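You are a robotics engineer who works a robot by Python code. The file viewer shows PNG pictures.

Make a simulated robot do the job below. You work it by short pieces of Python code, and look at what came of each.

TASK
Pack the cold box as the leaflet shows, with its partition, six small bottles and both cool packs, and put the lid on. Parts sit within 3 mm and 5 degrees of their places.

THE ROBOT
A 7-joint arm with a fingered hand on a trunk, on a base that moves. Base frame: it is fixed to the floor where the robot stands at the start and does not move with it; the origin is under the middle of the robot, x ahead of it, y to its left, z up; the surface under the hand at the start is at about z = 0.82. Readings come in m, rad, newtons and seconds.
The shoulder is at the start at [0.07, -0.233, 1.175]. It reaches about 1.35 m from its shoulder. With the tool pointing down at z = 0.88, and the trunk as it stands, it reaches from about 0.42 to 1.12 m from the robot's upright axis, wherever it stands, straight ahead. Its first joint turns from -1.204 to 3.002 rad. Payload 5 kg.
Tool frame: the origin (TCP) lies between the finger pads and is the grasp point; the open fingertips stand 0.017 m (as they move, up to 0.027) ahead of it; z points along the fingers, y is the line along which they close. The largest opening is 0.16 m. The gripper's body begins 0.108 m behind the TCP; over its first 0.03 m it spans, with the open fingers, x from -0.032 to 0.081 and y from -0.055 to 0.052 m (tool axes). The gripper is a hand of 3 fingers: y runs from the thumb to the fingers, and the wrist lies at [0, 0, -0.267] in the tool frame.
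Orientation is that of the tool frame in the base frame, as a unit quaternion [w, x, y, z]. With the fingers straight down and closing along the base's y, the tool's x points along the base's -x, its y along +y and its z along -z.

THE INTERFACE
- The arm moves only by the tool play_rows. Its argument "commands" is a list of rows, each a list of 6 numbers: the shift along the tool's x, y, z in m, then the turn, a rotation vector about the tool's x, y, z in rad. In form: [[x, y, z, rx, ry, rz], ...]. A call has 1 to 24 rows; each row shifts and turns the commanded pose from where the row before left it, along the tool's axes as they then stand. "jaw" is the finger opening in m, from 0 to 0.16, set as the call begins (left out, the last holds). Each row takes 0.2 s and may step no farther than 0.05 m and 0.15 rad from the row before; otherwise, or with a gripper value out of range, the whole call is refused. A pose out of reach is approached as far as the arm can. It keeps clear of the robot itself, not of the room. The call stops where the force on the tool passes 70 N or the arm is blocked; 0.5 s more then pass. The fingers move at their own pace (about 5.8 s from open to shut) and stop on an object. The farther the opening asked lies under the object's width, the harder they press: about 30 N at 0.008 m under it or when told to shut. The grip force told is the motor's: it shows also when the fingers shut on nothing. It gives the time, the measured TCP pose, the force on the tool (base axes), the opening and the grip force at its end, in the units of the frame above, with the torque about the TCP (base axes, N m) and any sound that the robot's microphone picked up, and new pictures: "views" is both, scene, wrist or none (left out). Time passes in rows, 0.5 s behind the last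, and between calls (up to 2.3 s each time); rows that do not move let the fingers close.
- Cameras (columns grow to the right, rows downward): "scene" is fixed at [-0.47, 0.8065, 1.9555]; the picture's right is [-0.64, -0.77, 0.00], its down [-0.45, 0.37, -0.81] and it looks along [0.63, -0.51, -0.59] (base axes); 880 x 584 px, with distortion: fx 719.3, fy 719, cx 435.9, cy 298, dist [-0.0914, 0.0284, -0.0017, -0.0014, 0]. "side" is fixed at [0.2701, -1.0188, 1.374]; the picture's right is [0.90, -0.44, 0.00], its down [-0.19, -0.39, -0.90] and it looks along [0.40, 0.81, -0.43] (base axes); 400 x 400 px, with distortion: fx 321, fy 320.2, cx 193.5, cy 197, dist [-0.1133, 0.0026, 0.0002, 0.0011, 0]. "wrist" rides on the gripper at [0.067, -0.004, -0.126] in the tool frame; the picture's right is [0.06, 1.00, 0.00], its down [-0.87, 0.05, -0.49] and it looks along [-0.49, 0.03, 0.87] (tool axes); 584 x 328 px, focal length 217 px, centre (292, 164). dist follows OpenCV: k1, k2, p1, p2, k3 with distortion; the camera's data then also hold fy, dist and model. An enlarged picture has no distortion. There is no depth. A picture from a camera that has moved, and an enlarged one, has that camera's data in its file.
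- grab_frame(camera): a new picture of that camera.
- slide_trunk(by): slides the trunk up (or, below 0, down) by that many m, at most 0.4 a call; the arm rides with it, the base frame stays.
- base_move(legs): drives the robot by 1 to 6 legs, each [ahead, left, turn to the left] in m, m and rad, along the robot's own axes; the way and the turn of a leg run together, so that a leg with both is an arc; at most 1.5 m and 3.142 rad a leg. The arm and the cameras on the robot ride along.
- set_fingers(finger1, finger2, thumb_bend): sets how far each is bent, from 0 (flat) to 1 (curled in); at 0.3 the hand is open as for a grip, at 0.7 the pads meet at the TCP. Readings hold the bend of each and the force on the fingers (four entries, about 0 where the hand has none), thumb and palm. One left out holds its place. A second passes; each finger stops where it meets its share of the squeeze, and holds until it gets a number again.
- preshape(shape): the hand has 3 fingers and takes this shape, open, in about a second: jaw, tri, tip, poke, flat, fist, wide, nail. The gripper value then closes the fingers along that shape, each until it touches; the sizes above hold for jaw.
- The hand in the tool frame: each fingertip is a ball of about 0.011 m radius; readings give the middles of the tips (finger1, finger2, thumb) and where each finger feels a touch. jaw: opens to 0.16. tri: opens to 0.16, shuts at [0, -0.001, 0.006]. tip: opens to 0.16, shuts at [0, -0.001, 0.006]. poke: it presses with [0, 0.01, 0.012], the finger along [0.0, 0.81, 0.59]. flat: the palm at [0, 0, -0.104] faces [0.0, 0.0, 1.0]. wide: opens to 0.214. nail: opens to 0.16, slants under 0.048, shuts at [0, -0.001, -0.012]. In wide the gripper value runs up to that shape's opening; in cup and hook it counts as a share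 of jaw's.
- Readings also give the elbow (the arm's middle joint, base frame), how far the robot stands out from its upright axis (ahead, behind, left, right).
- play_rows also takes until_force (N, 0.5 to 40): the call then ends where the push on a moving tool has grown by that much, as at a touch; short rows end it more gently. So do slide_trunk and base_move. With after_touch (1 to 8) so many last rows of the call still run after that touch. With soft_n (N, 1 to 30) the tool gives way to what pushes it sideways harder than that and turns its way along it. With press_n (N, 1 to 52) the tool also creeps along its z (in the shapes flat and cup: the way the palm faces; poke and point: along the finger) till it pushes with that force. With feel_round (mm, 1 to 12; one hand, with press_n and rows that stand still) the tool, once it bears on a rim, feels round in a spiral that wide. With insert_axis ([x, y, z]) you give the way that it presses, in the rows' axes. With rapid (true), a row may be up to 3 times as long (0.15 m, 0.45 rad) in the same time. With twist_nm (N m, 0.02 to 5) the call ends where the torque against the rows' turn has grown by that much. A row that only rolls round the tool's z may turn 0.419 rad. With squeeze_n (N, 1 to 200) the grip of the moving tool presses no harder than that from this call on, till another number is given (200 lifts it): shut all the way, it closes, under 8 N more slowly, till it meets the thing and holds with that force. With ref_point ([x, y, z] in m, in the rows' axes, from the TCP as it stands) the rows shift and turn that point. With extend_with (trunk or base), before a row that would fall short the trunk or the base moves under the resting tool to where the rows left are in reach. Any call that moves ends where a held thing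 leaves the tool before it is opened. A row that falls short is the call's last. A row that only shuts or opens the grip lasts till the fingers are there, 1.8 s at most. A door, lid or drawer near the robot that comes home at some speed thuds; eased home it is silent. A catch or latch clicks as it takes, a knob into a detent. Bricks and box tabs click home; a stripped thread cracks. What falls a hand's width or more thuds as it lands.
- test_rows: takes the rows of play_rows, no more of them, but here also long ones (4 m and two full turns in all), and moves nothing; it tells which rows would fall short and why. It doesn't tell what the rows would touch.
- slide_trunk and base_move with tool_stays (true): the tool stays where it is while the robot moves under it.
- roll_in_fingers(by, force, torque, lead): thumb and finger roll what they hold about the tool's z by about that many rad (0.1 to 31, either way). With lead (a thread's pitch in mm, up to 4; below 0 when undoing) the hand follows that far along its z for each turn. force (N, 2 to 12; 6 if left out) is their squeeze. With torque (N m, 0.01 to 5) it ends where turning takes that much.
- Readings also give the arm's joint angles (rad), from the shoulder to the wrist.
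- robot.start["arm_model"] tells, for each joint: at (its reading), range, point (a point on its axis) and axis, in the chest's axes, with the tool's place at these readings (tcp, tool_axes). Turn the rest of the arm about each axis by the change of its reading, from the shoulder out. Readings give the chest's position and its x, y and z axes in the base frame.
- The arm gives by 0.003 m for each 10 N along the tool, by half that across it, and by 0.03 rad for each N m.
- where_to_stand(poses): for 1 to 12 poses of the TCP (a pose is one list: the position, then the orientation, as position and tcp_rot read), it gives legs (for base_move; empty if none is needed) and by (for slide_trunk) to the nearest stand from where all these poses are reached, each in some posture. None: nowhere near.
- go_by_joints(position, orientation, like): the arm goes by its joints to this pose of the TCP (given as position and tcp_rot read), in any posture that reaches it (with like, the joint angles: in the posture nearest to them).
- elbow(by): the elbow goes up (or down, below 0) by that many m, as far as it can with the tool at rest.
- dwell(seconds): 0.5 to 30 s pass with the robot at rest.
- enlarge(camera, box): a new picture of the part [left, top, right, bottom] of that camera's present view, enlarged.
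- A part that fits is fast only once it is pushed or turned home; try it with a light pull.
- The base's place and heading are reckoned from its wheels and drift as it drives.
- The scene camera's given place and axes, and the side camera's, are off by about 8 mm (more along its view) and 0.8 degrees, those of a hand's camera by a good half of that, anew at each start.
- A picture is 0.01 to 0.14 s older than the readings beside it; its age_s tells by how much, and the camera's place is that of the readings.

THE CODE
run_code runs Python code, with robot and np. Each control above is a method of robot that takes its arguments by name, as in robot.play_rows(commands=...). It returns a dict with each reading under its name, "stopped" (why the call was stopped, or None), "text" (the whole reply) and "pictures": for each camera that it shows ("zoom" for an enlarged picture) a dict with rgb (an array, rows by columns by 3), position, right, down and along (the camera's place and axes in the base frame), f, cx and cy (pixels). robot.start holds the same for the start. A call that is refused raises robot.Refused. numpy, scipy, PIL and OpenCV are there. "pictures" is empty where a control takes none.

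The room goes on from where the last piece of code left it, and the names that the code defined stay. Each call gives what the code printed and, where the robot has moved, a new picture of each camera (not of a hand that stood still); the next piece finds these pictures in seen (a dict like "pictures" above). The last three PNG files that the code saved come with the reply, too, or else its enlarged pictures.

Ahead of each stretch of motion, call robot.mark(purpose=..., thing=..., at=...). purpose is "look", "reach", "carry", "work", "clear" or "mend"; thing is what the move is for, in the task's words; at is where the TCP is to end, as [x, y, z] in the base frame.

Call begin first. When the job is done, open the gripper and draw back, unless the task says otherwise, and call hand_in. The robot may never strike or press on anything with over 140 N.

Request:
begin()

```text
The code runs in /workdir/runs/start0.
clock: 0.0
position: [0.6526, -0.4646, 1.0921]
tcp_rot: [-0.001, 0.0, 1.0, 0.001]
contact_force: [-0.7, 0.4, -0.3]
torque: [-0.02, 0.02, -0.04]
gripper_width: 0.1599
grasp_force: 0.1
shape: jaw
bend: [0.3, 0.3, 0.3]
finger forces: [0.0, 0.0, 0.0, 0.1, 0.0, 0.1]
fingertips: [[0.0151, 0.0893, 0.0068], [-0.015, 0.0903, 0.0068], [0.0005, -0.0924, 0.0058]]
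joint angles: [-0.318, 2.433, 0.298, 1.953, -1.066, 0.67, 0.84]
elbow: [0.2366, -0.5906, 1.5768]
trunk travel left (down, up): [-0.565, 0.375]
robot x, y, heading: [-0.0005, 0.0011, 0.0]
stands out: [0.717, 0.28, 0.28, 0.698]
chest position: [0.0044, -0.0055, 1.1737]
chest axes: [[1.0, 0.0, -0.0031], [0.0, 1.0, 0.0048], [0.0031, -0.0048, 1.0]]
at 0 s; pictures: scene, wrist, side
```

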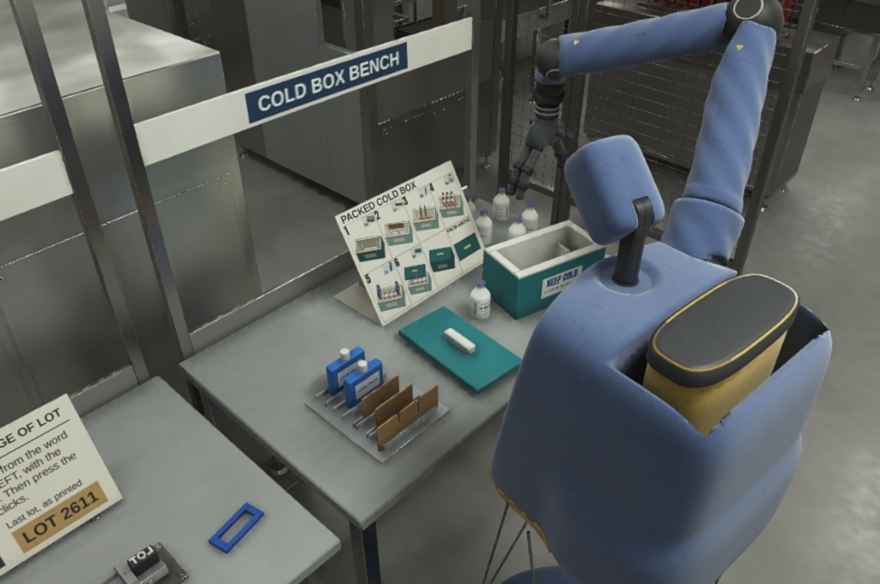

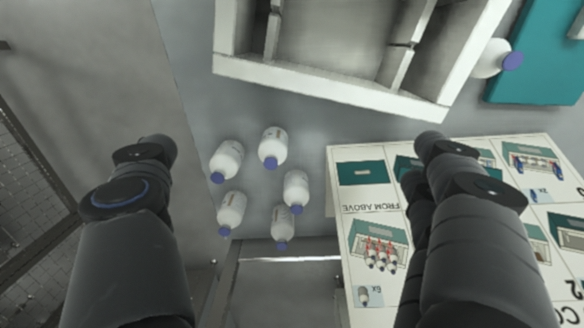

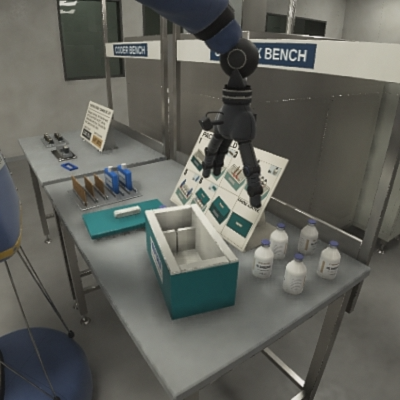

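```python
from PIL import Image
def save(p,name):
    Image.fromarray(np.asarray(p['rgb']).astype(np.uint8)).save(name)
def zoom(cam,box,name):
    r=robot.enlarge(camera=cam,box=box)
    p=r['pictures']['zoom']
    save(p,name)
    return p
z1=zoom('scene',[330,155,490,330],'a.png')
z2=zoom('scene',[300,335,460,470],'b.png')
z3=zoom('scene',[460,175,620,330],'c.png')
print({k:(v if k!='rgb' else v.shape) for k,v in z1.items()})
print(robot.start.keys())
print(robot.start['arm_model'])
```

```text
{'position': array([-0.47  ,  0.8065,  1.9555]), 'right': array([-0.6358, -0.7719,  0.    ]), 'down': array([-0.4527,  0.3729, -0.8099]), 'along': array([ 0.6252, -0.5149, -0.5865]), 'f': 2375.4, 'cx': 525.7, 'cy': 474.2, 'age_s': 0.104, 'rgb': (580, 880, 3)}
dict_keys(['stopped', 'text', 'clock', 'position', 'tcp_rot', 'contact_force', 'torque', 'gripper_width', 'grasp_force', 'shape', 'bend', 'finger forces', 'fingertips', 'joint angles', 'elbow', 'trunk travel left (down, up)', 'robot x, y, heading', 'stands out', 'chest position', 'chest axes', 'pictures', 'arm_model'])
{'at': [-0.31817, 2.43212, 0.29775, 1.95372, -1.06709, 0.67038, 0.83915], 'range': [[-1.15192, 2.96706], [-0.40143, 2.56563], [-2.56563, 2.56563], [0.03491, 2.51327], [-1.46608, 1.46608], [-2.00713, 2.00713], [-3.00197, 3.00197]], 'point': [[0.0663, -0.1397, 0.0014], [0.0663, -0.2276, 0.0018], [0.1059, -0.3368, 0.1239], [0.2348, -0.5831, 0.4043], [0.6004, -0.4126, 0.2678], [0.6443, -0.4523, 0.1945], [0.6446, -0.4528, 0.1395]], 'axis': [[0.0, -1.0, 0.0048], [-0.9508, 0.0015, 0.3099], [0.2351, -0.648, 0.7245], [-0.086, 0.7286, 0.6796], [0.5798, -0.5181, 0.6288], [0.6681, 0.7441, -0.0029], [0.0053, -0.0086, -0.9999]], 'slides': [False, False, False, False, False, False, False], 'tcp': [0.6457, -0.4546, -0.0722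], 'tool_axes': [[-1.0, 0.0, -0.0053], [0.0, 1.0, -0.0086], [0.0053, -0.0086, -0.9999]]}
at 0 s; pictures: a.png, b.png, c.png
```

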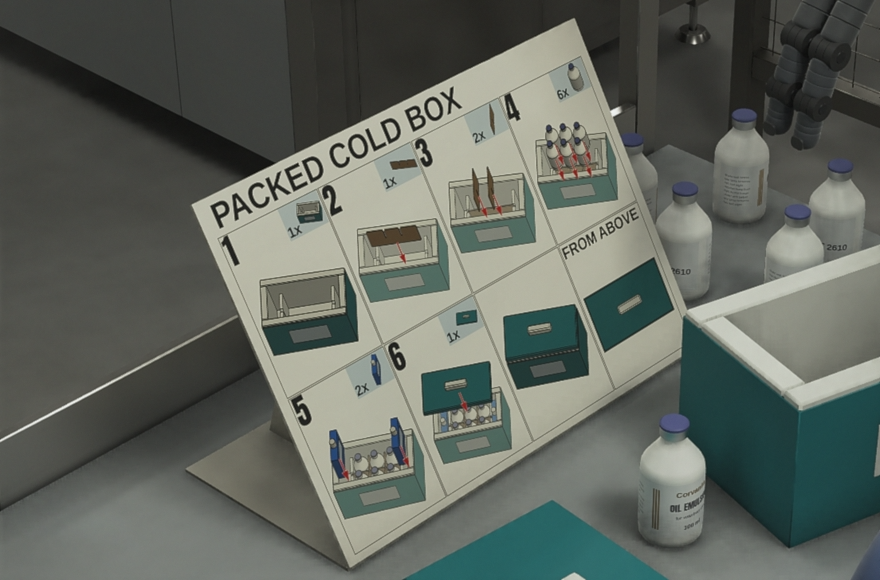

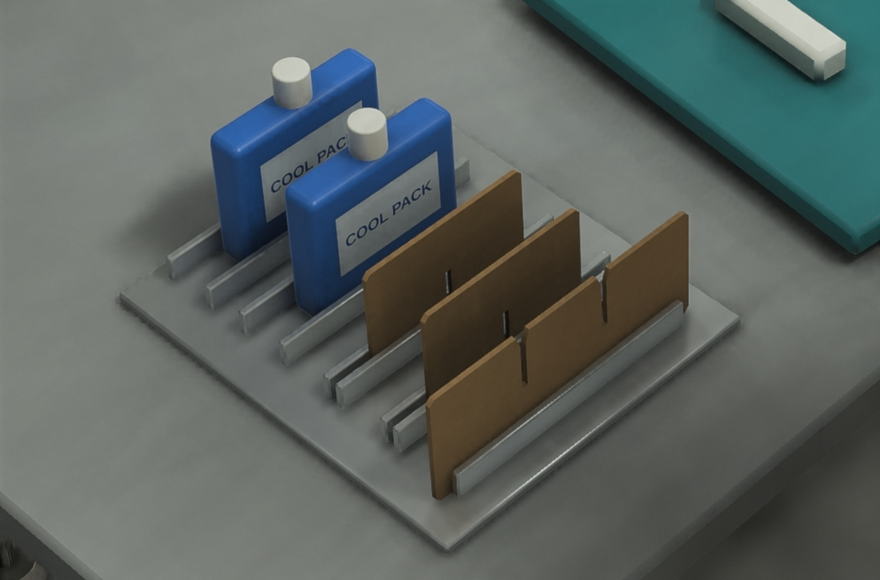

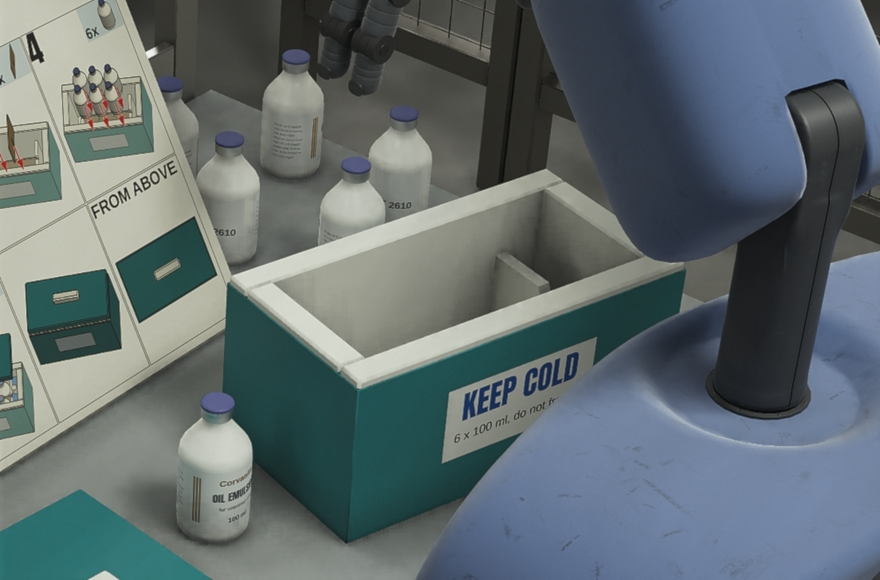

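```python
z1=zoom('scene',[345,195,420,270],'a.png')
z2=zoom('scene',[400,165,475,240],'b.png')
z3=zoom('scene',[365,245,440,320],'c.png')
```

```text
at 0 s; pictures: a.png, b.png, c.png
```

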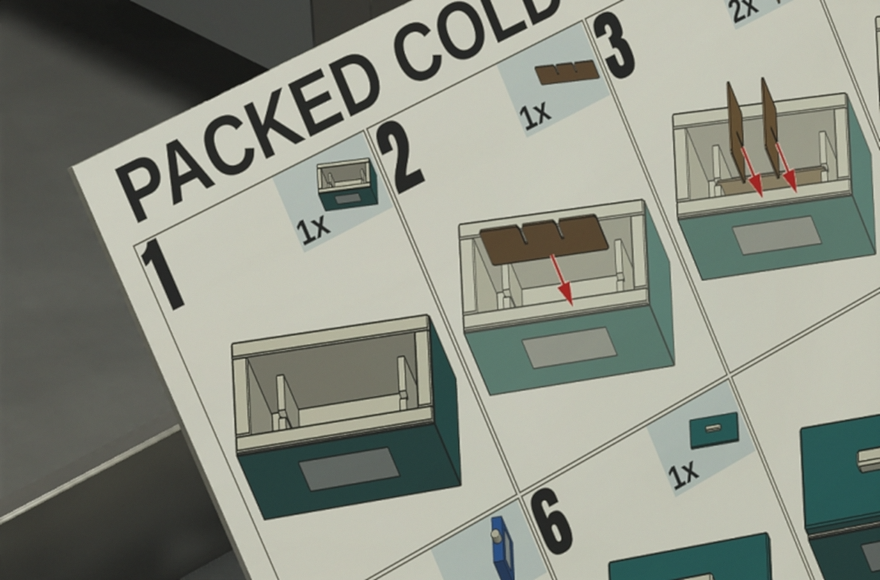

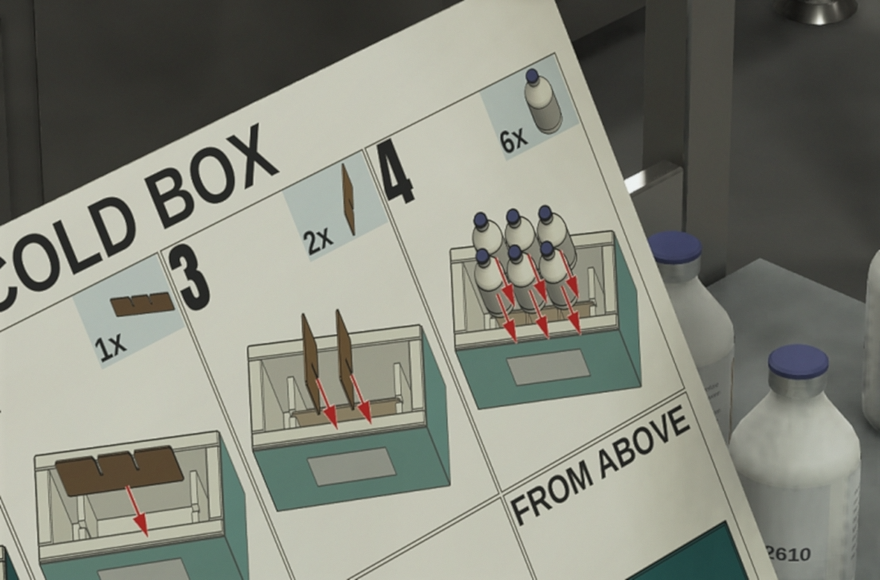

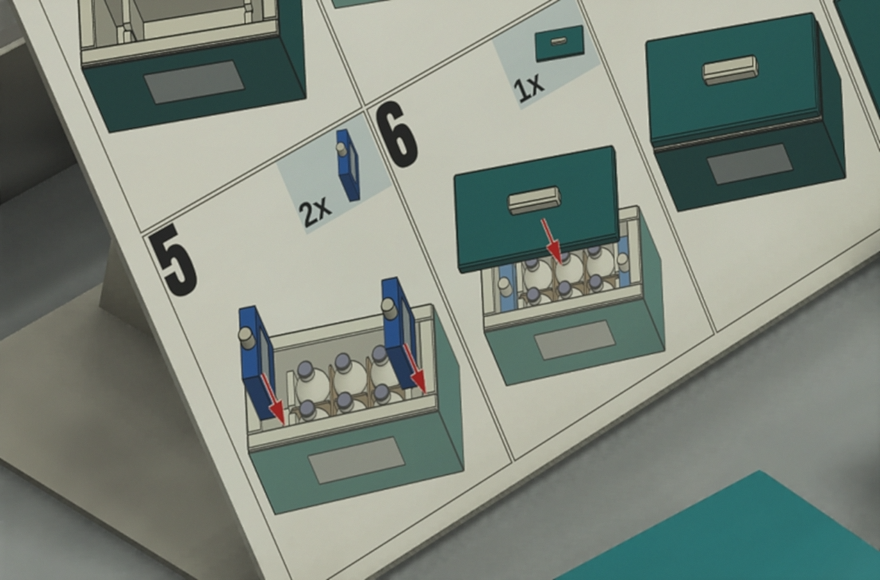

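```python
z1=zoom('side',[135,190,255,325],'a.png')
z2=zoom('side',[60,155,170,245],'b.png')
z3=zoom('wrist',[190,0,530,160],'c.png')
```

```text
at 0 s; pictures: a.png, b.png, c.png
```

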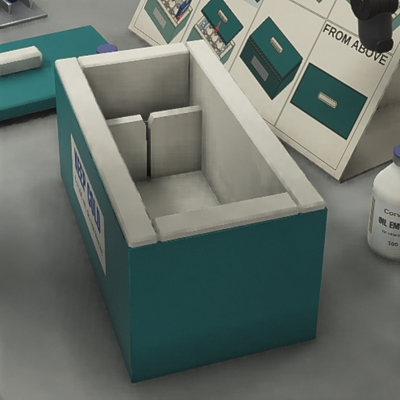

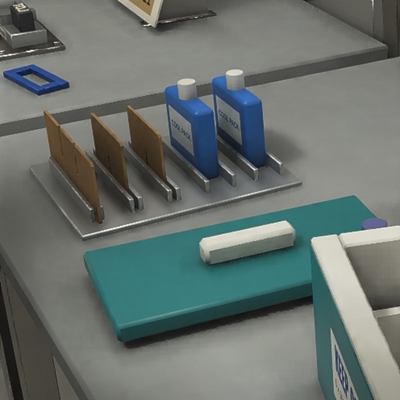

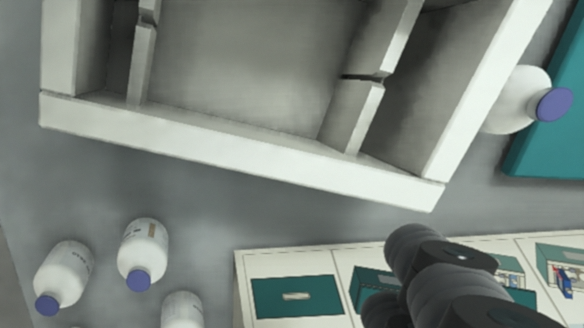

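```python
import cv2, pickle
from scipy.spatial.transform import Rotation as Rot
for k,p in robot.start['pictures'].items():
    print(k,{a:(b if a!='rgb' else b.shape) for a,b in p.items()})
Z={}
def zoom(cam,box,name,up=1):
    r=robot.enlarge(camera=cam,box=box)
    p=r['pictures']['zoom']; p['cam']=cam
    im=Image.fromarray(np.asarray(p['rgb']).astype(np.uint8))
    if up!=1: im=im.resize((im.width*up,im.height*up),Image.BICUBIC)
    im.save(name+'.png'); Z[name]=p
    return p
zoom('scene',[478,215,613,325],'sc_box')
zoom('side',[140,195,250,325],'sd_box',2)
zoom('wrist',[200,0,520,140],'wr_box',2)
for k,p in Z.items():
    print(k,{a:(b if a!='rgb' else b.shape) for a,b in p.items()})
```

```text
scene {'position': array([-0.47  ,  0.8065,  1.9555]), 'right': array([-0.6358, -0.7719,  0.    ]), 'down': array([-0.4527,  0.3729, -0.8099]), 'along': array([ 0.6252, -0.5149, -0.5865]), 'f': 719.3, 'cx': 435.9, 'cy': 298.0, 'fy': 719.0, 'dist': array([-0.0914,  0.0284, -0.0017, -0.0014,  0.    ]), 'model': 'radial', 'age_s': 0.104, 'rgb': (584, 880, 3)}
wrist {'position': array([ 0.5858, -0.4697,  1.2193]), 'right': array([-0.0623,  0.9981,  0.0014]), 'down': array([0.8692, 0.0535, 0.4915]), 'along': array([ 0.4905,  0.0318, -0.8709]), 'f': 216.6, 'cx': 292.0, 'cy': 164.0, 'age_s': 0.024, 'rgb': (328, 584, 3)}
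side {'position': array([ 0.2701, -1.0188,  1.374 ]), 'right': array([ 0.8964, -0.4432,  0.    ]), 'down': array([-0.191 , -0.3864, -0.9023]), 'along': array([ 0.3999,  0.8089, -0.431 ]), 'f': 321.0, 'cx': 193.5, 'cy': 197.0, 'fy': 320.2, 'dist': array([-0.1133,  0.0026,  0.0002,  0.0011,  0.    ]), 'model': 'radial', 'age_s': 0.08, 'rgb': (400, 400, 3)}
sc_box {'position': array([-0.47  ,  0.8065,  1.9555]), 'right': array([-0.6358, -0.7719,  0.    ]), 'down': array([-0.4527,  0.3729, -0.8099]), 'along': array([ 0.6252, -0.5149, -0.5865]), 'f': 3765.8, 'cx': -137.4, 'cy': 437.3, 'age_s': 0.104, 'rgb': (580, 880, 3), 'cam': 'scene'}
sd_box {'position': array([ 0.2701, -1.0188,  1.374 ]), 'right': array([ 0.8964, -0.4432,  0.    ]), 'down': array([-0.191 , -0.3864, -0.9023]), 'along': array([ 0.3999,  0.8089, -0.431 ]), 'f': 963.5, 'cx': 195.5, 'cy': 5.9, 'age_s': 0.08, 'rgb': (400, 400, 3), 'cam': 'side'}
wr_box {'position': array([ 0.5858, -0.4697,  1.2193]), 'right': array([-0.0623,  0.9981,  0.0014]), 'down': array([0.8692, 0.0535, 0.4915]), 'along': array([ 0.4905,  0.0318, -0.8709]), 'f': 395.2, 'cx': 167.9, 'cy': 299.3, 'age_s': 0.024, 'rgb': (328, 584, 3), 'cam': 'wrist'}
at 0 s; pictures: sc_box.png, sd_box.png, wr_box.png
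```

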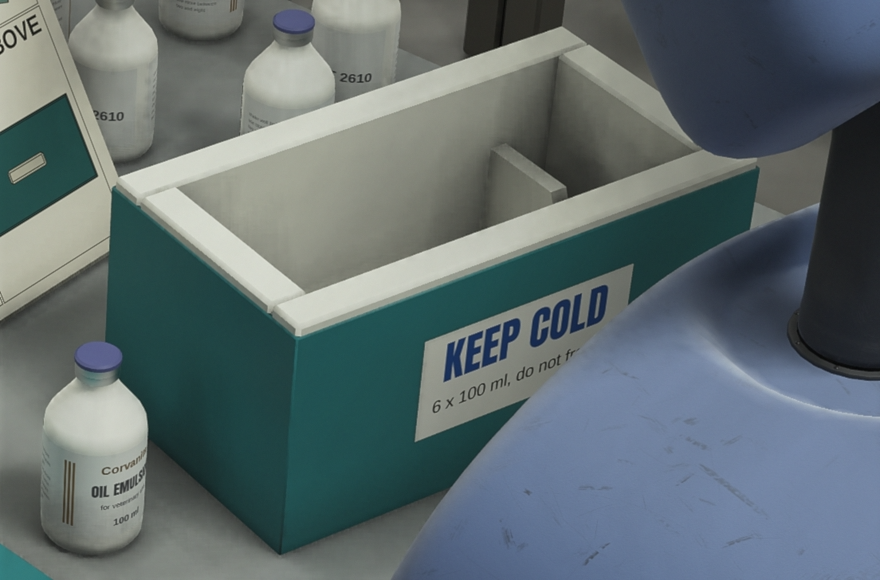

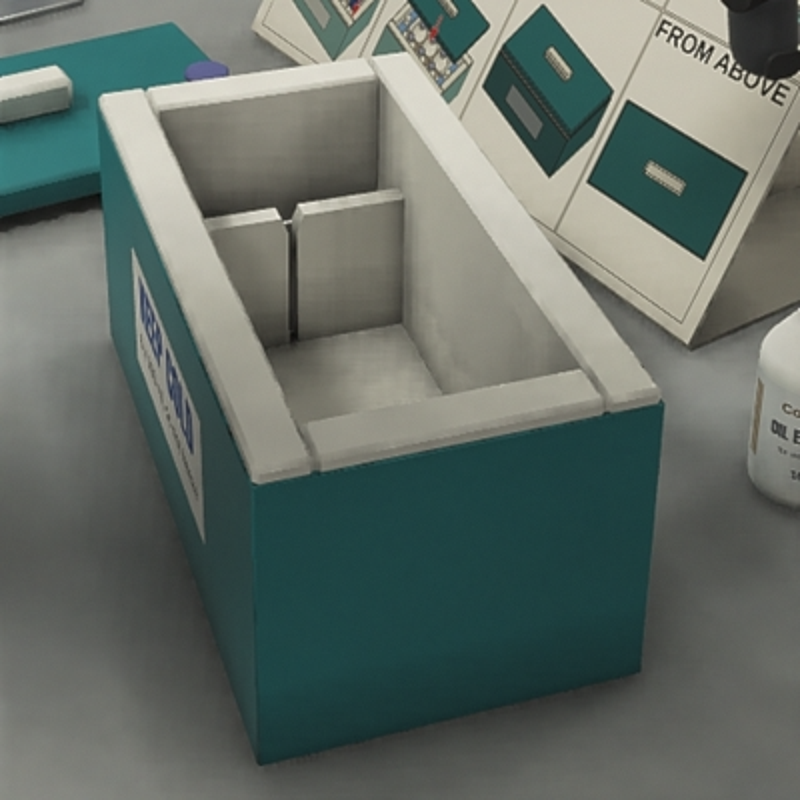

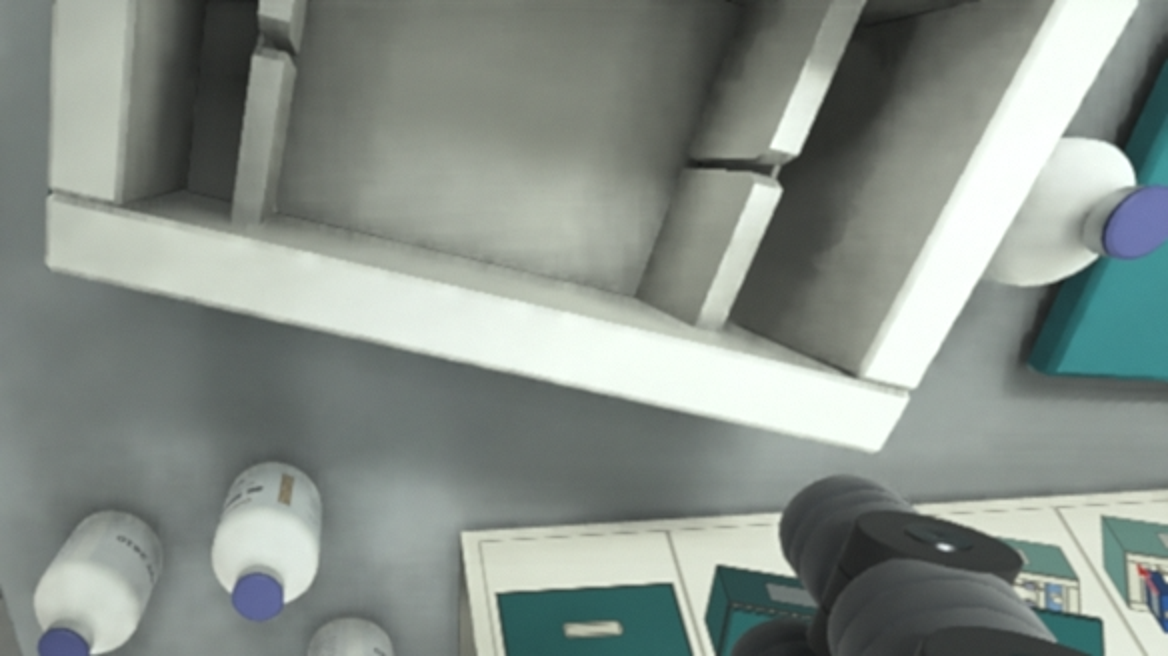

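```python
def ray(p,u,v):
    if 'dist' in p:
        K=np.array([[p['f'],0,p['cx']],[0,p['fy'],p['cy']],[0,0,1]])
        x,y=cv2.undistortPoints(np.array([[[u,v]]],float),K,np.array(p['dist'])).ravel()
    else:
        x=(u-p['cx'])/p['f']; y=(v-p['cy'])/p['f']
    d=x*np.array(p['right'])+y*np.array(p['down'])+np.array(p['along'])
    return np.array(p['position'],float),d/np.linalg.norm(d)
def onz(p,u,v,z):
    o,d=ray(p,u,v); return o+d*(z-o[2])/d[2]
def tri(*obs):
    A=np.zeros((3,3));b=np.zeros(3);rs=[ray(*o) for o in obs]
    for o,d in rs:
        M=np.eye(3)-np.outer(d,d);A+=M;b+=M@o
    X=np.linalg.solve(A,b)
    return X,[round(1000*float(np.linalg.norm(np.cross(X-o,d))),1) for o,d in rs]
def proj(p,X):
    d=np.asarray(X,float)-p['position']
    z=d@p['along']
    return np.stack([p['cx']+p['f']*(d@p['right'])/z,p['cy']+p['f']*(d@p['down'])/z],-1)
np.set_printoptions(precision=4,suppress=True,linewidth=150)
sc,sd,wr=Z['sc_box'],Z['sd_box'],Z['wr_box']
print('FL',tri((sc,118,178),(sd,405/2,55/2),(wr,877/2,450/2)))
print('FR',tri((sc,562,27),(sd,660/2,390/2),(wr,48/2,266/2)))
print('NL',tri((sc,299,326),(sd,101/2,95/2)))
print('NRg',tri((sc,758,167),(sd,253/2,484/2)))
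print('cap6',tri((sc,98,354),(sd,207/2,68/2),(wr,1146/2,222/2)))
print(onz(sc,281,553,.82),onz(sd,259/2,765/2,.82),onz(sd,320,671/2,.82))
zoom('scene',[455,180,555,250],'sc_bot')
zoom('side',[245,205,350,300],'sd_bot',2)
zoom('wrist',[190,115,330,260],'wr_bot',2)
```

```text
FL (array([ 0.6534, -0.2862,  0.9685]), [11.1, 16.5, 6.3])
FR (array([ 0.6145, -0.5581,  0.9683]), [13.2, 15.1, 8.1])
NL (array([ 0.5037, -0.2652,  0.9697]), [11.5, 11.5])
NRg (array([ 0.4626, -0.5439,  0.9668]), [11.4, 11.4])
cap6 (array([ 0.5818, -0.2075,  0.9386]), [9.2, 14.8, 7.2])
[ 0.5341 -0.2878  0.82  ] [ 0.4566 -0.5323  0.82  ] [ 0.6074 -0.5548  0.82  ]
at 0 s; pictures: sc_bot.png, sd_bot.png, wr_bot.png
```

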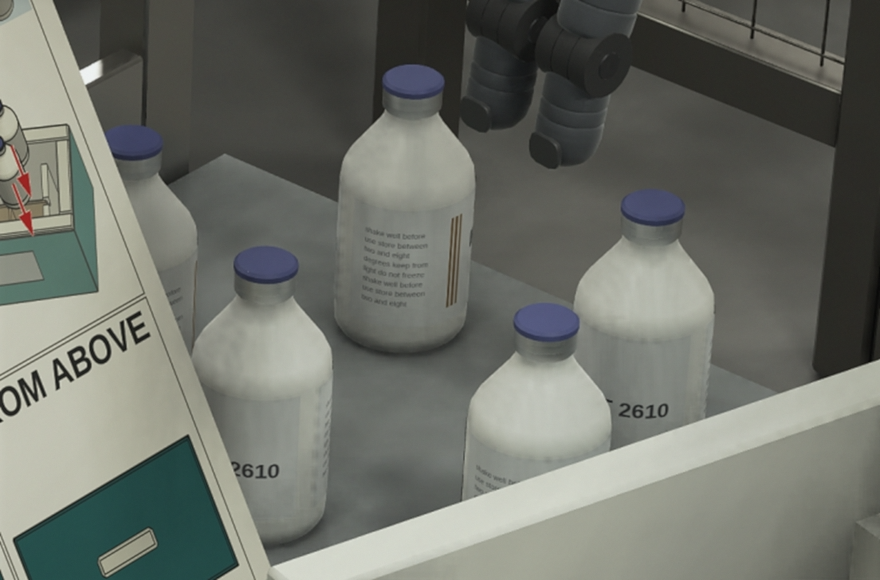

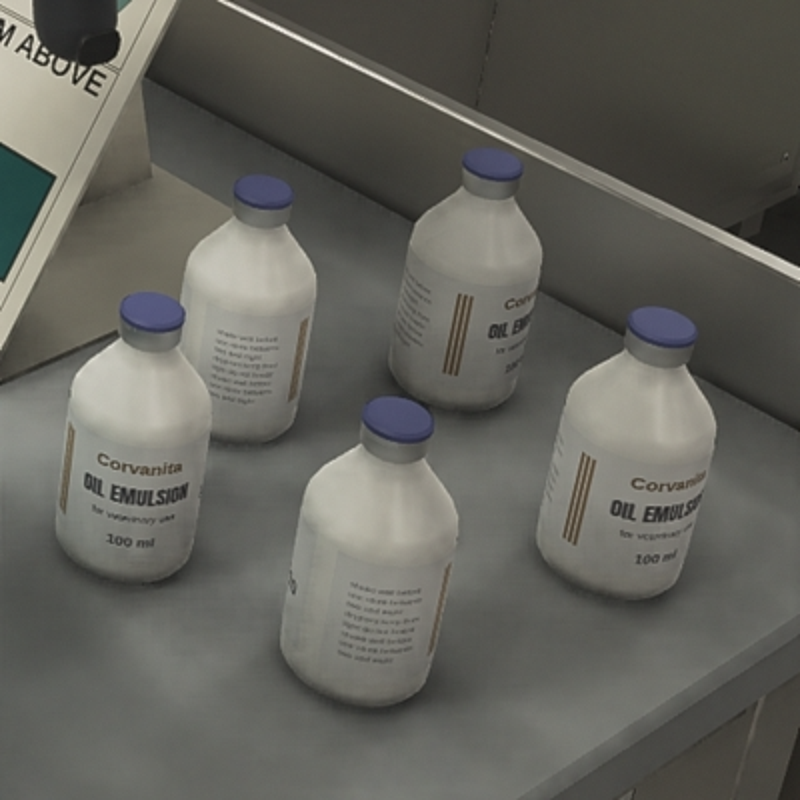

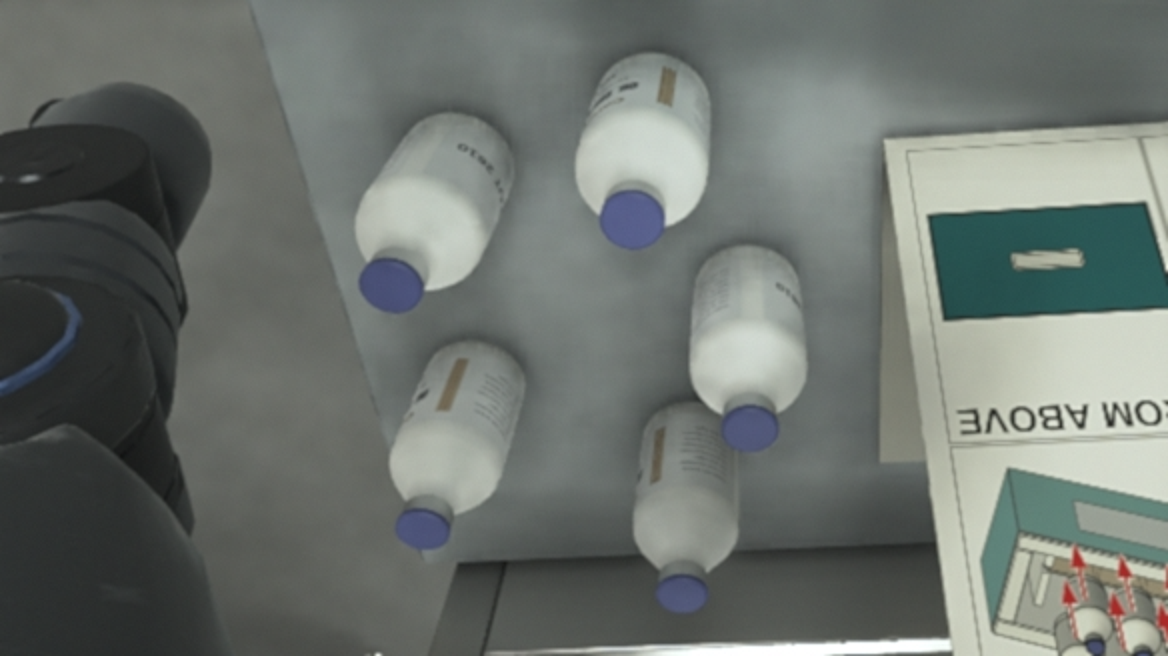

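```python
zoom('scene',[305,340,455,465],'sc_rack',2)
zoom('side',[66,160,144,215],'sd_rack',3)
zoom('scene',[395,300,525,395],'sc_lid')
```

```text
at 0 s; pictures: sc_rack.png, sd_rack.png, sc_lid.png
```

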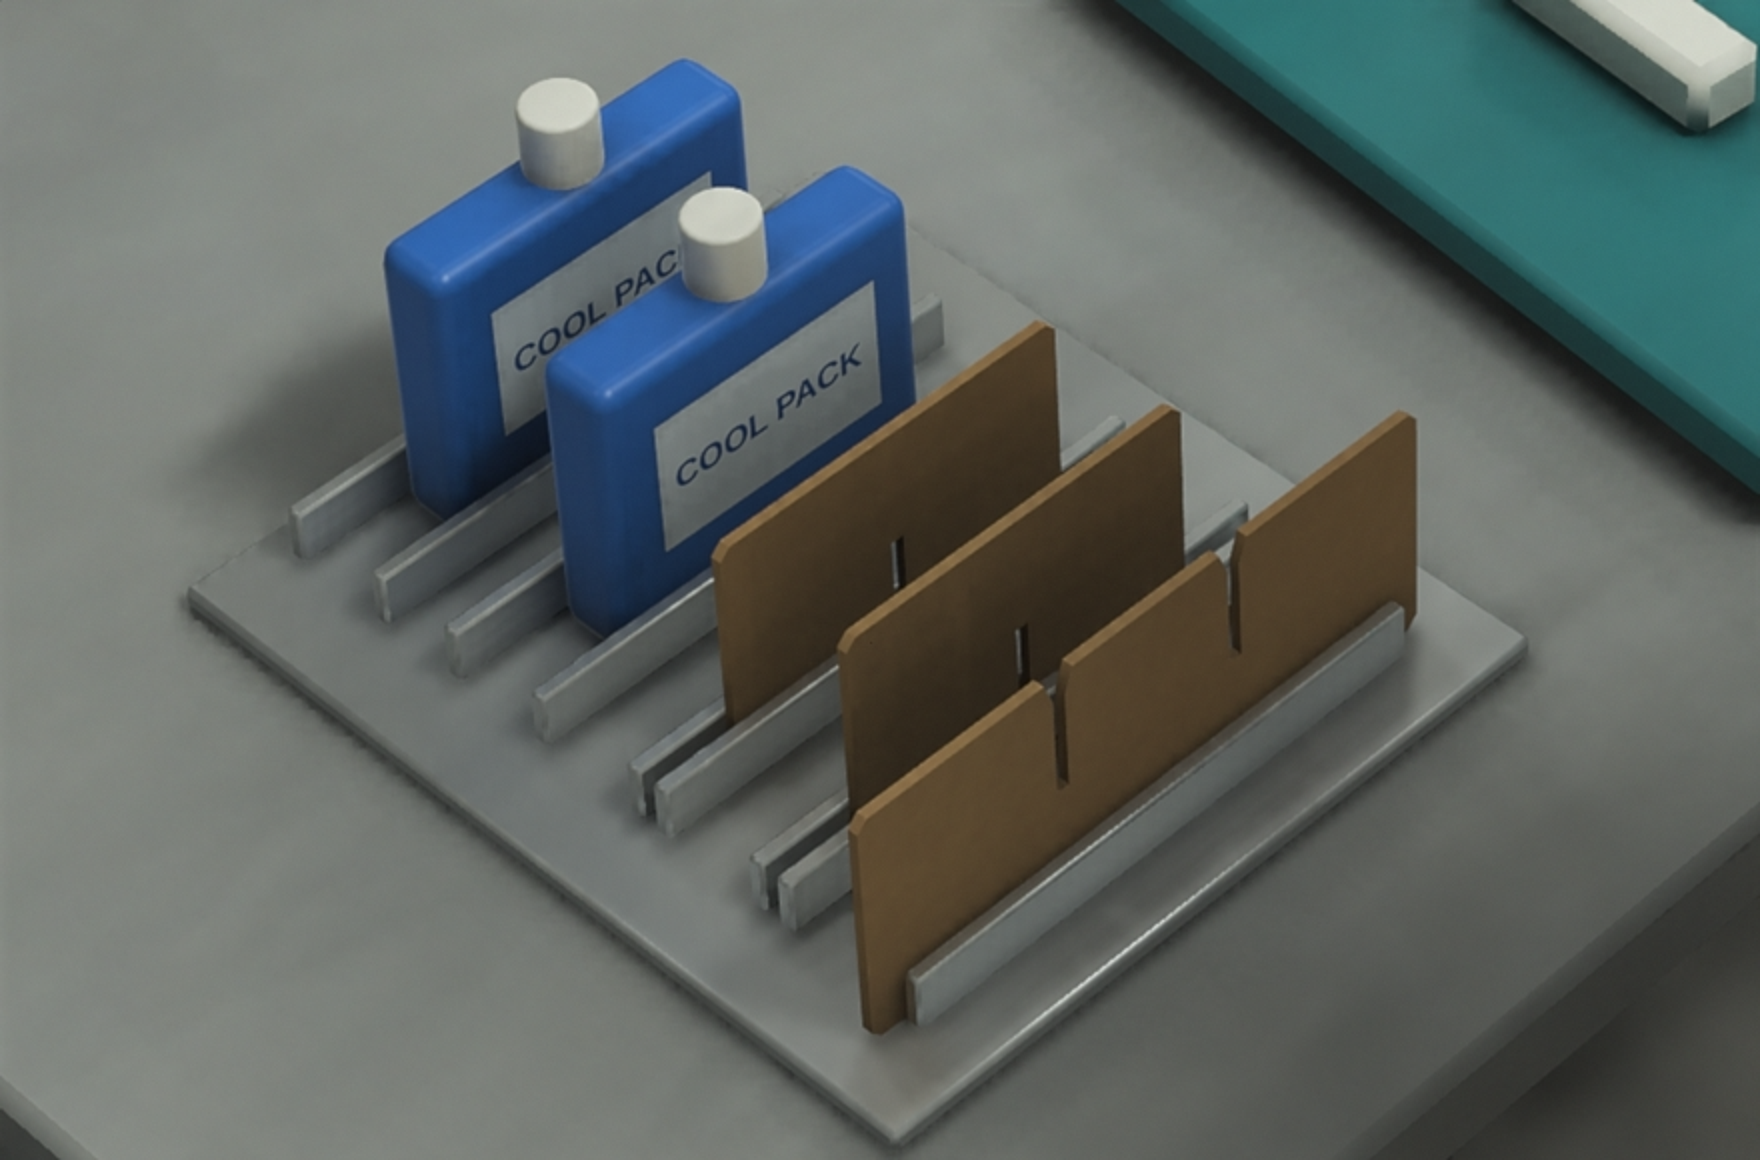

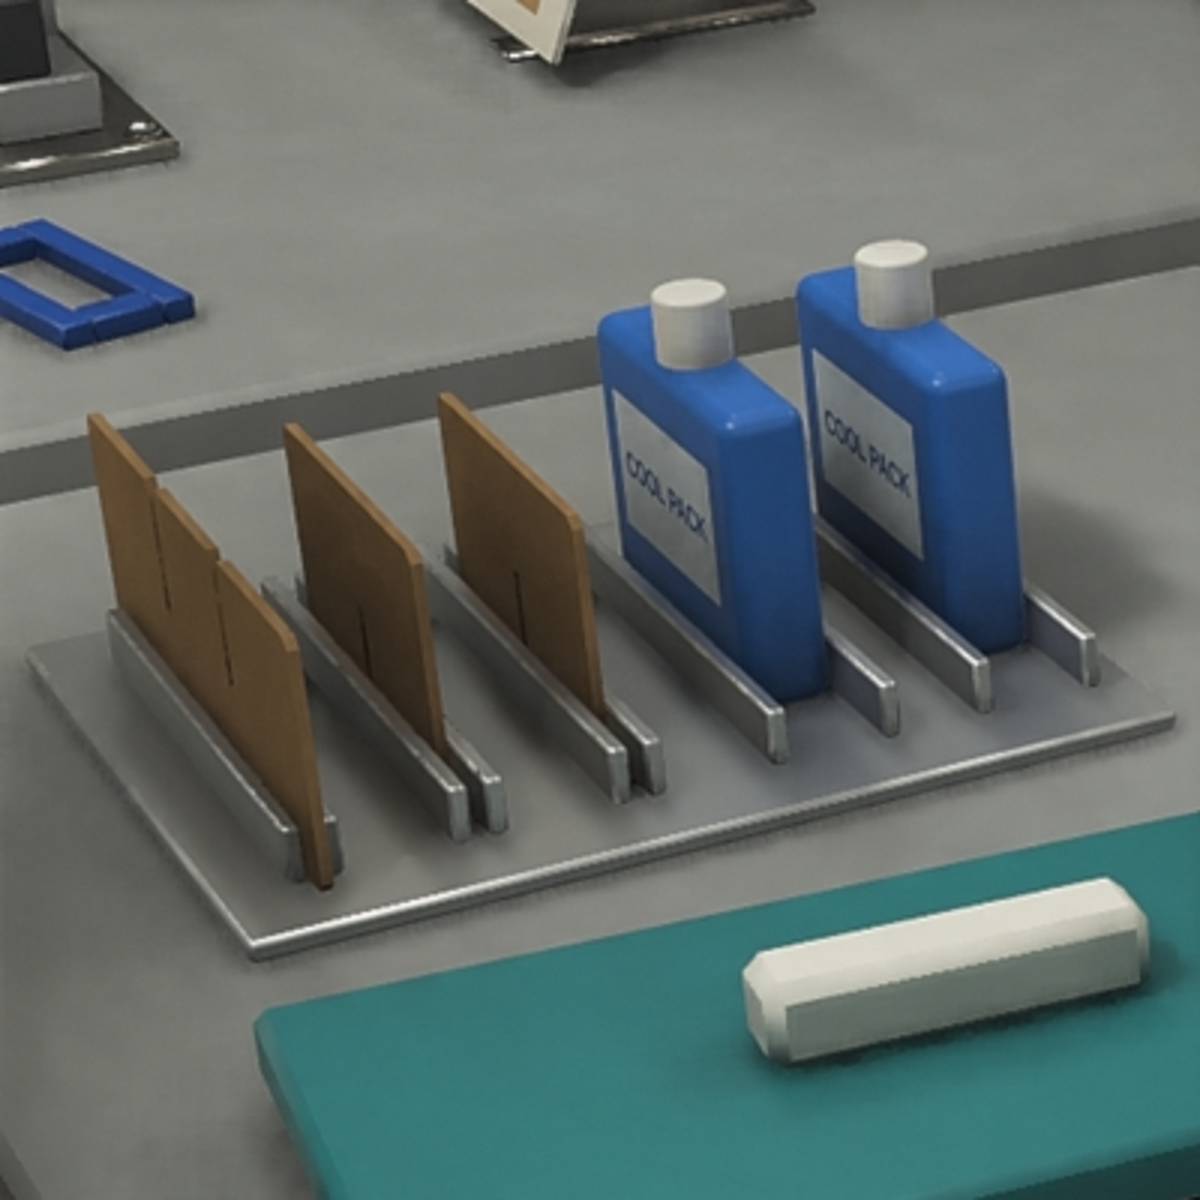

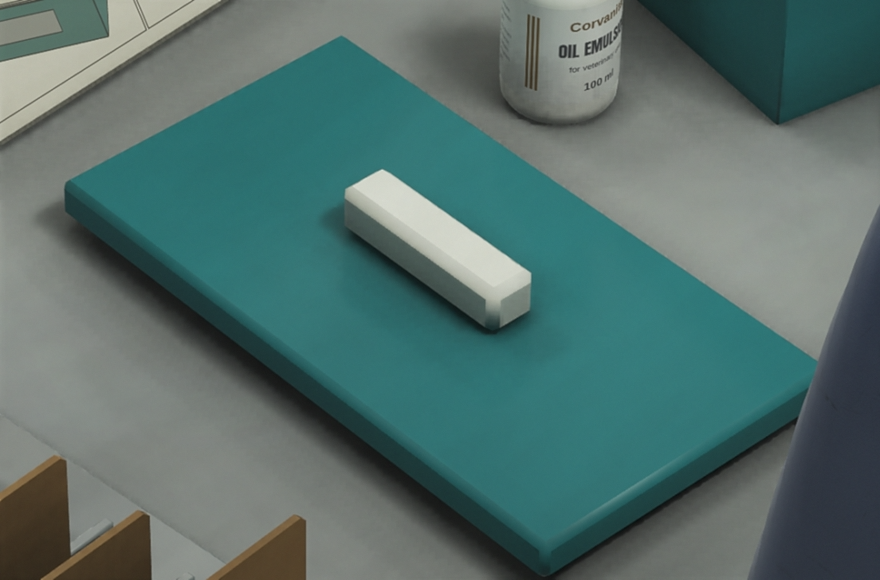

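```python
zoom('side',[80,190,170,245],'sd_lid',2)
zoom('side',[185,90,285,215],'sd_hand',2)
zoom('scene',[490,90,590,205],'sc_hand',1)
```

```text
at 0 s; pictures: sd_lid.png, sd_hand.png, sc_hand.png
```

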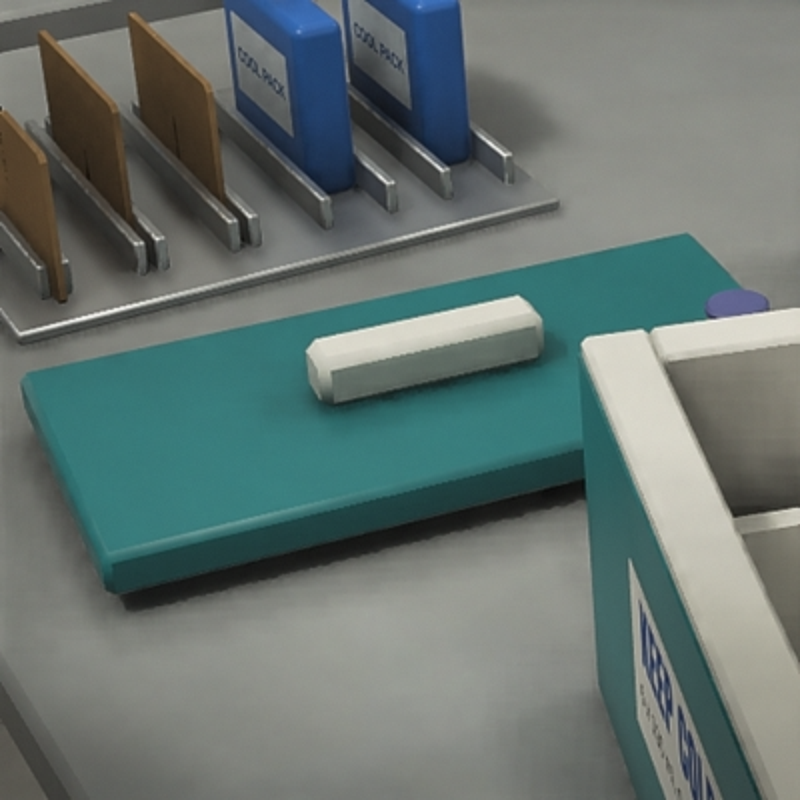

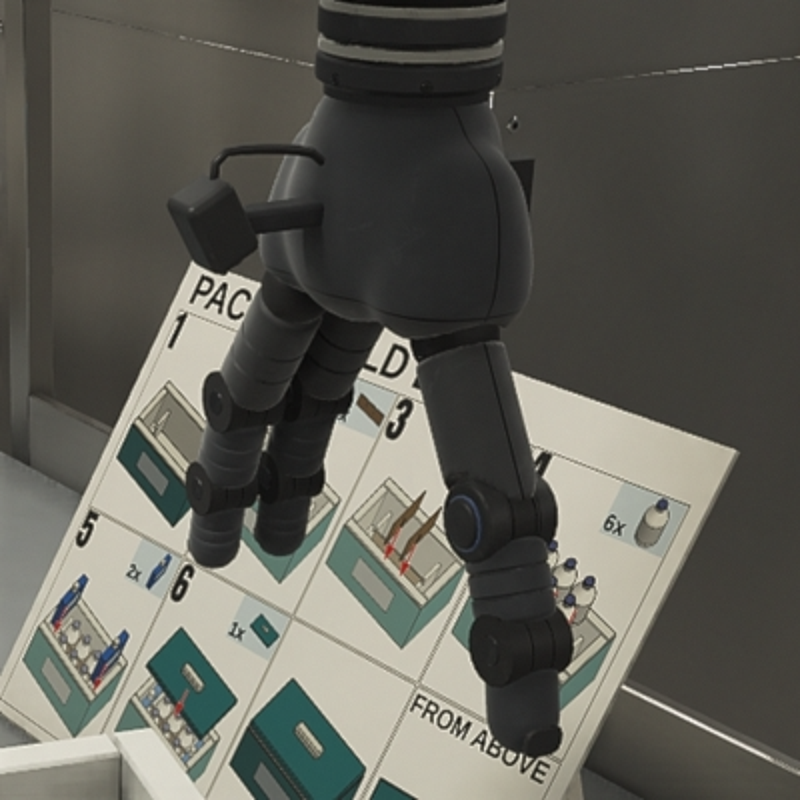

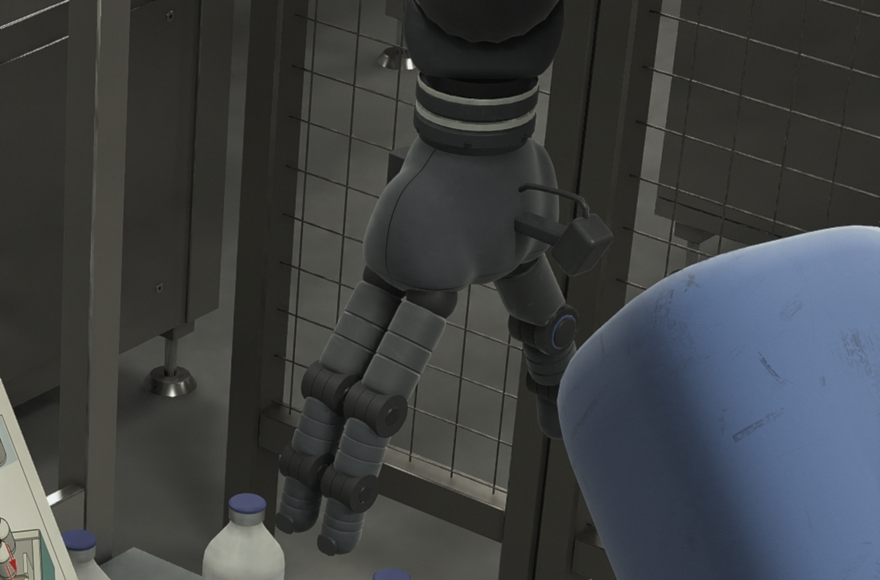

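```python
from scipy.optimize import least_squares
def qR(q): return Rot.from_quat([q[1],q[2],q[3],q[0]]).as_matrix()
def Rq(R):
    q=Rot.from_matrix(R).as_quat(); return [q[3],q[0],q[1],q[2]]
S=robot.start
P0=np.array(S['position']);R0=qR(S['tcp_rot'])
print(S['tcp_rot'],S['position'])
tips=[P0+R0@np.array(t) for t in [[0.015,0.0905,0.0064],[-0.015,0.0905,0.0064],[0,-0.092,0.0055]]]
UP={'sc_box':1,'sd_box':2,'wr_box':2,'sc_bot':1,'sd_bot':2,'wr_bot':2,'sc_rack':2,'sd_rack':3,'sc_lid':1,'sd_lid':2,'sd_hand':2,'sc_hand':1}
OBS={
'FL':[('sc_box',118,178),('sd_box',405,55),('wr_box',877,450)],
'FR':[('sc_box',562,27),('sd_box',660,390),('wr_box',48,266)],
'NL':[('sc_box',299,326),('sd_box',101,95)],
'NRg':[('sc_box',758,167),('sd_box',253,484)],
'iFL':[('sc_box',177,188),('sd_box',378,82),('wr_box',862,376)],
'iFR':[('sc_box',559,56),('wr_box',122,203)],
'NLb':[('sc_box',281,553),('sd_box',112,343)],
'b6':[('sc_box',98,354),('sd_box',207,68),('wr_box',1146,222)],
'b1':[('sc_bot',546,319),('sd_bot',152,309),('wr_bot',632,220)],
'b2':[('sc_bot',653,204),('sd_bot',398,416),('wr_bot',390,286)],
'b3':[('sc_bot',266,262),('sd_bot',263,189),('wr_bot',750,429)],
'b4':[('sc_bot',413,79),('sd_bot',663,324),('wr_bot',422,530)],
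'b5':[('sc_bot',133,139),('sd_bot',493,162),('wr_bot',682,596)],
'p1':[('sc_rack',721,214),('sd_rack',689,293)],
'p2':[('sc_rack',558,104),('sd_rack',891,253)],
'Lr':[('sc_rack',1403,414),('sd_rack',286,630)],
'Ll':[('sc_rack',863,815),('sd_rack',95,414)],
'c1r':[('sc_rack',1167,407),('sd_rack',412,545)],
'c1l':[('sc_rack',853,634),('sd_rack',291,424)],
'c2r':[('sc_rack',1042,324),('sd_rack',573,513)],
'c2l':[('sc_rack',727,542),('sd_rack',446,394)],
'rkNR':[('sc_rack',1526,640),('sd_rack',253,946)],
'rkNL':[('sc_rack',897,1138),('sd_rack',27,652)],
'lb1':[('sc_rack',874,281),('sd_rack',706,466)],
'lb2':[('sc_rack',881,404),('sd_rack',720,606)],
'lb3':[('sc_rack',655,428),('sd_rack',612,388)],
'lb4':[('sc_rack',666,550),('sd_rack',626,519)],
's1b':[('sc_rack',1237,652),('sd_rack',231,684)],
's2b':[('sc_rack',1063,786),('sd_rack',168,610)],
'f1':[('sc_hand',342,534),('sd_hand',213,543),('wr_box',843,537)],
'f2':[('sc_hand',299,513),('sd_hand',282,530)],
'th':[('sd_hand',522,722),('wr_bot',128,160)],
}
KNOWN={'f1':tips[0],'f2':tips[1],'th':tips[2]}
SAMEZ=[['FL','FR','NL'],['b1','b2','b3','b4','b5','b6'],['p1','p2'],['Lr','Ll','c1r','c1l','c2r','c2l'],['rkNR','rkNL'],['lb1','lb3'],['lb2','lb4']]
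CI={'scene':0,'side':1,'wrist':2}
CC=np.zeros((3,6))
def corr(p,C=None,cam=None):
    C=CC if C is None else C
    c=C[CI[cam or p['cam']]]
    Rc=np.stack([p['right'],p['down'],p['along']],1)
    R2=Rc@Rot.from_rotvec(c[3:]).as_matrix()
    q=dict(p); q['position']=np.array(p['position'])+Rc@c[:3]; q['right'],q['down'],q['along']=R2.T
    return q
def BA(verbose=True,extra=None):
    global CC,PT
    names=list(OBS)
    X0=[tri(*[(Z[n],u/UP[n],v/UP[n]) for n,u,v in OBS[k]])[0] if len(OBS[k])>1 else KNOWN[k] for k in names]
    ims=sorted({o[0] for k in names for o in OBS[k]})
    def res(x,det=False):
        C=x[:18].reshape(3,6);X=dict(zip(names,x[18:].reshape(-1,3)));r=[];D={}
        cs={n:corr(Z[n],C) for n in ims}
        for k in names:
            for n,u,v in OBS[k]:
                p=cs[n];dep=(X[k]-p['position'])@p['along']
                e=(proj(p,X[k])-np.array([u,v])/UP[n])*dep/p['f']
                r+=list(e/0.0006);D.setdefault(k,[]).append(round(1000*float(np.linalg.norm(e)),1))
            if k in KNOWN: r+=list((X[k]-KNOWN[k])/0.001)
        for g in SAMEZ:
            zs=np.array([X[k][2] for k in g]); r+=list((zs-zs.mean())/0.0004)
        for i,(a,b) in enumerate([(0.008,0.012),(0.008,0.012),(0.004,0.007)]):
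            r+=list(C[i,:3]/np.array([a,a,a*1.5]))+list(C[i,3:]/b)
        if extra: r+=extra(X)
        return (X,D) if det else np.array(r)
    s=least_squares(res,np.r_[CC.ravel(),np.ravel(X0)],loss='soft_l1',f_scale=2,x_scale=0.01)
    CC=s.x[:18].reshape(3,6);PT,D=res(s.x,True)
    print(CC,s.cost)
    if verbose:
        for k in names: print(k,PT[k],D[k])
BA()
```

```text
[-0.001, 0.0, 1.0, 0.001] [0.6526, -0.4646, 1.0921]
[[-0.0075 -0.0013 -0.007  -0.0121  0.0001  0.0004]
 [ 0.0075 -0.0015  0.003   0.0015  0.0067 -0.0092]
 [-0.0012 -0.0041  0.0005 -0.0056  0.0019 -0.0062]] 27.048916373010737
FL [ 0.6601 -0.2787  0.9553] [0.6, 1.0, 0.4]
FR [ 0.6205 -0.5574  0.9555] [0.2, 0.3, 0.3]
NL [ 0.5129 -0.2571  0.9555] [0.1, 0.1]
NRg [ 0.4713 -0.5367  0.9506] [0.3, 0.3]
iFL [ 0.636  -0.2951  0.9547] [0.4, 1.6, 1.3]
iFR [ 0.6012 -0.5334  0.9559] [0.3, 0.3]
NLb [ 0.5116 -0.2579  0.8197] [1.5, 1.4]
b6 [ 0.5865 -0.1993  0.9257] [0.3, 1.1, 0.9]
b1 [ 0.7507 -0.4925  0.9255] [0.4, 0.1, 0.3]
b2 [ 0.7836 -0.5782  0.9257] [0.1, 0.2, 0.3]
b3 [ 0.8412 -0.4447  0.9256] [0.3, 0.2, 0.4]
b4 [ 0.9059 -0.5773  0.9257] [0.1, 0.2, 0.3]
b5 [ 0.9374 -0.4671  0.9258] [0.3, 0.3, 0.7]
p1 [0.5196 0.2049 0.9315] [0.0, 0.1]
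p2 [0.5764 0.2125 0.9316] [0.1, 0.2]
Lr [0.3946 0.1023 0.8974] [0.2, 0.5]
Ll [0.3723 0.2723 0.8972] [0.1, 0.2]
c1r [0.4316 0.143  0.8973] [0.4, 0.6]
c1l [0.4182 0.2421 0.8972] [0.2, 0.1]
c2r [0.4729 0.1482 0.8972] [0.4, 0.3]
c2l [0.4599 0.2473 0.8972] [0.0, 0.0]
rkNR [0.3739 0.0811 0.826 ] [0.2, 0.2]
rkNL [0.3459 0.2864 0.826 ] [0.1, 0.1]
lb1 [0.5118 0.1691 0.8956] [0.4, 0.5]
lb2 [0.5116 0.1692 0.8558] [0.4, 0.3]
lb3 [0.5026 0.2379 0.8955] [0.1, 0.2]
lb4 [0.5024 0.2381 0.8561] [0.3, 0.2]
s1b [0.3858 0.1584 0.8621] [0.4, 0.4]
s2b [0.3782 0.2144 0.8617] [0.5, 0.5]
f1 [ 0.6373 -0.3746  1.0861] [0.3, 0.5, 0.5]
f2 [ 0.6679 -0.3743  1.0861] [0.3, 0.5]
th [ 0.6526 -0.5558  1.086 ] [0.3, 0.3]
at 0 s; pictures: none, as the robot has not moved
```

```python
def zoom(cam,box,name,up=1):
    r=robot.enlarge(camera=cam,box=[int(round(b)) for b in box])
    p=r['pictures']['zoom']; p['cam']=cam
    im=Image.fromarray(np.asarray(p['rgb']).astype(np.uint8))
    if up!=1: im=im.resize((im.width*up,im.height*up),Image.BICUBIC)
    im.save(name+'.png'); Z[name]=p; UP[name]=up
    return p
zoom('side',[143,200,210,267],'sd_in',3)
zoom('wrist',[360,10,480,105],'wr_inL',2)
zoom('wrist',[205,0,325,80],'wr_inR',2)
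```

```text
at 0 s; pictures: sd_in.png, wr_inL.png, wr_inR.png
```

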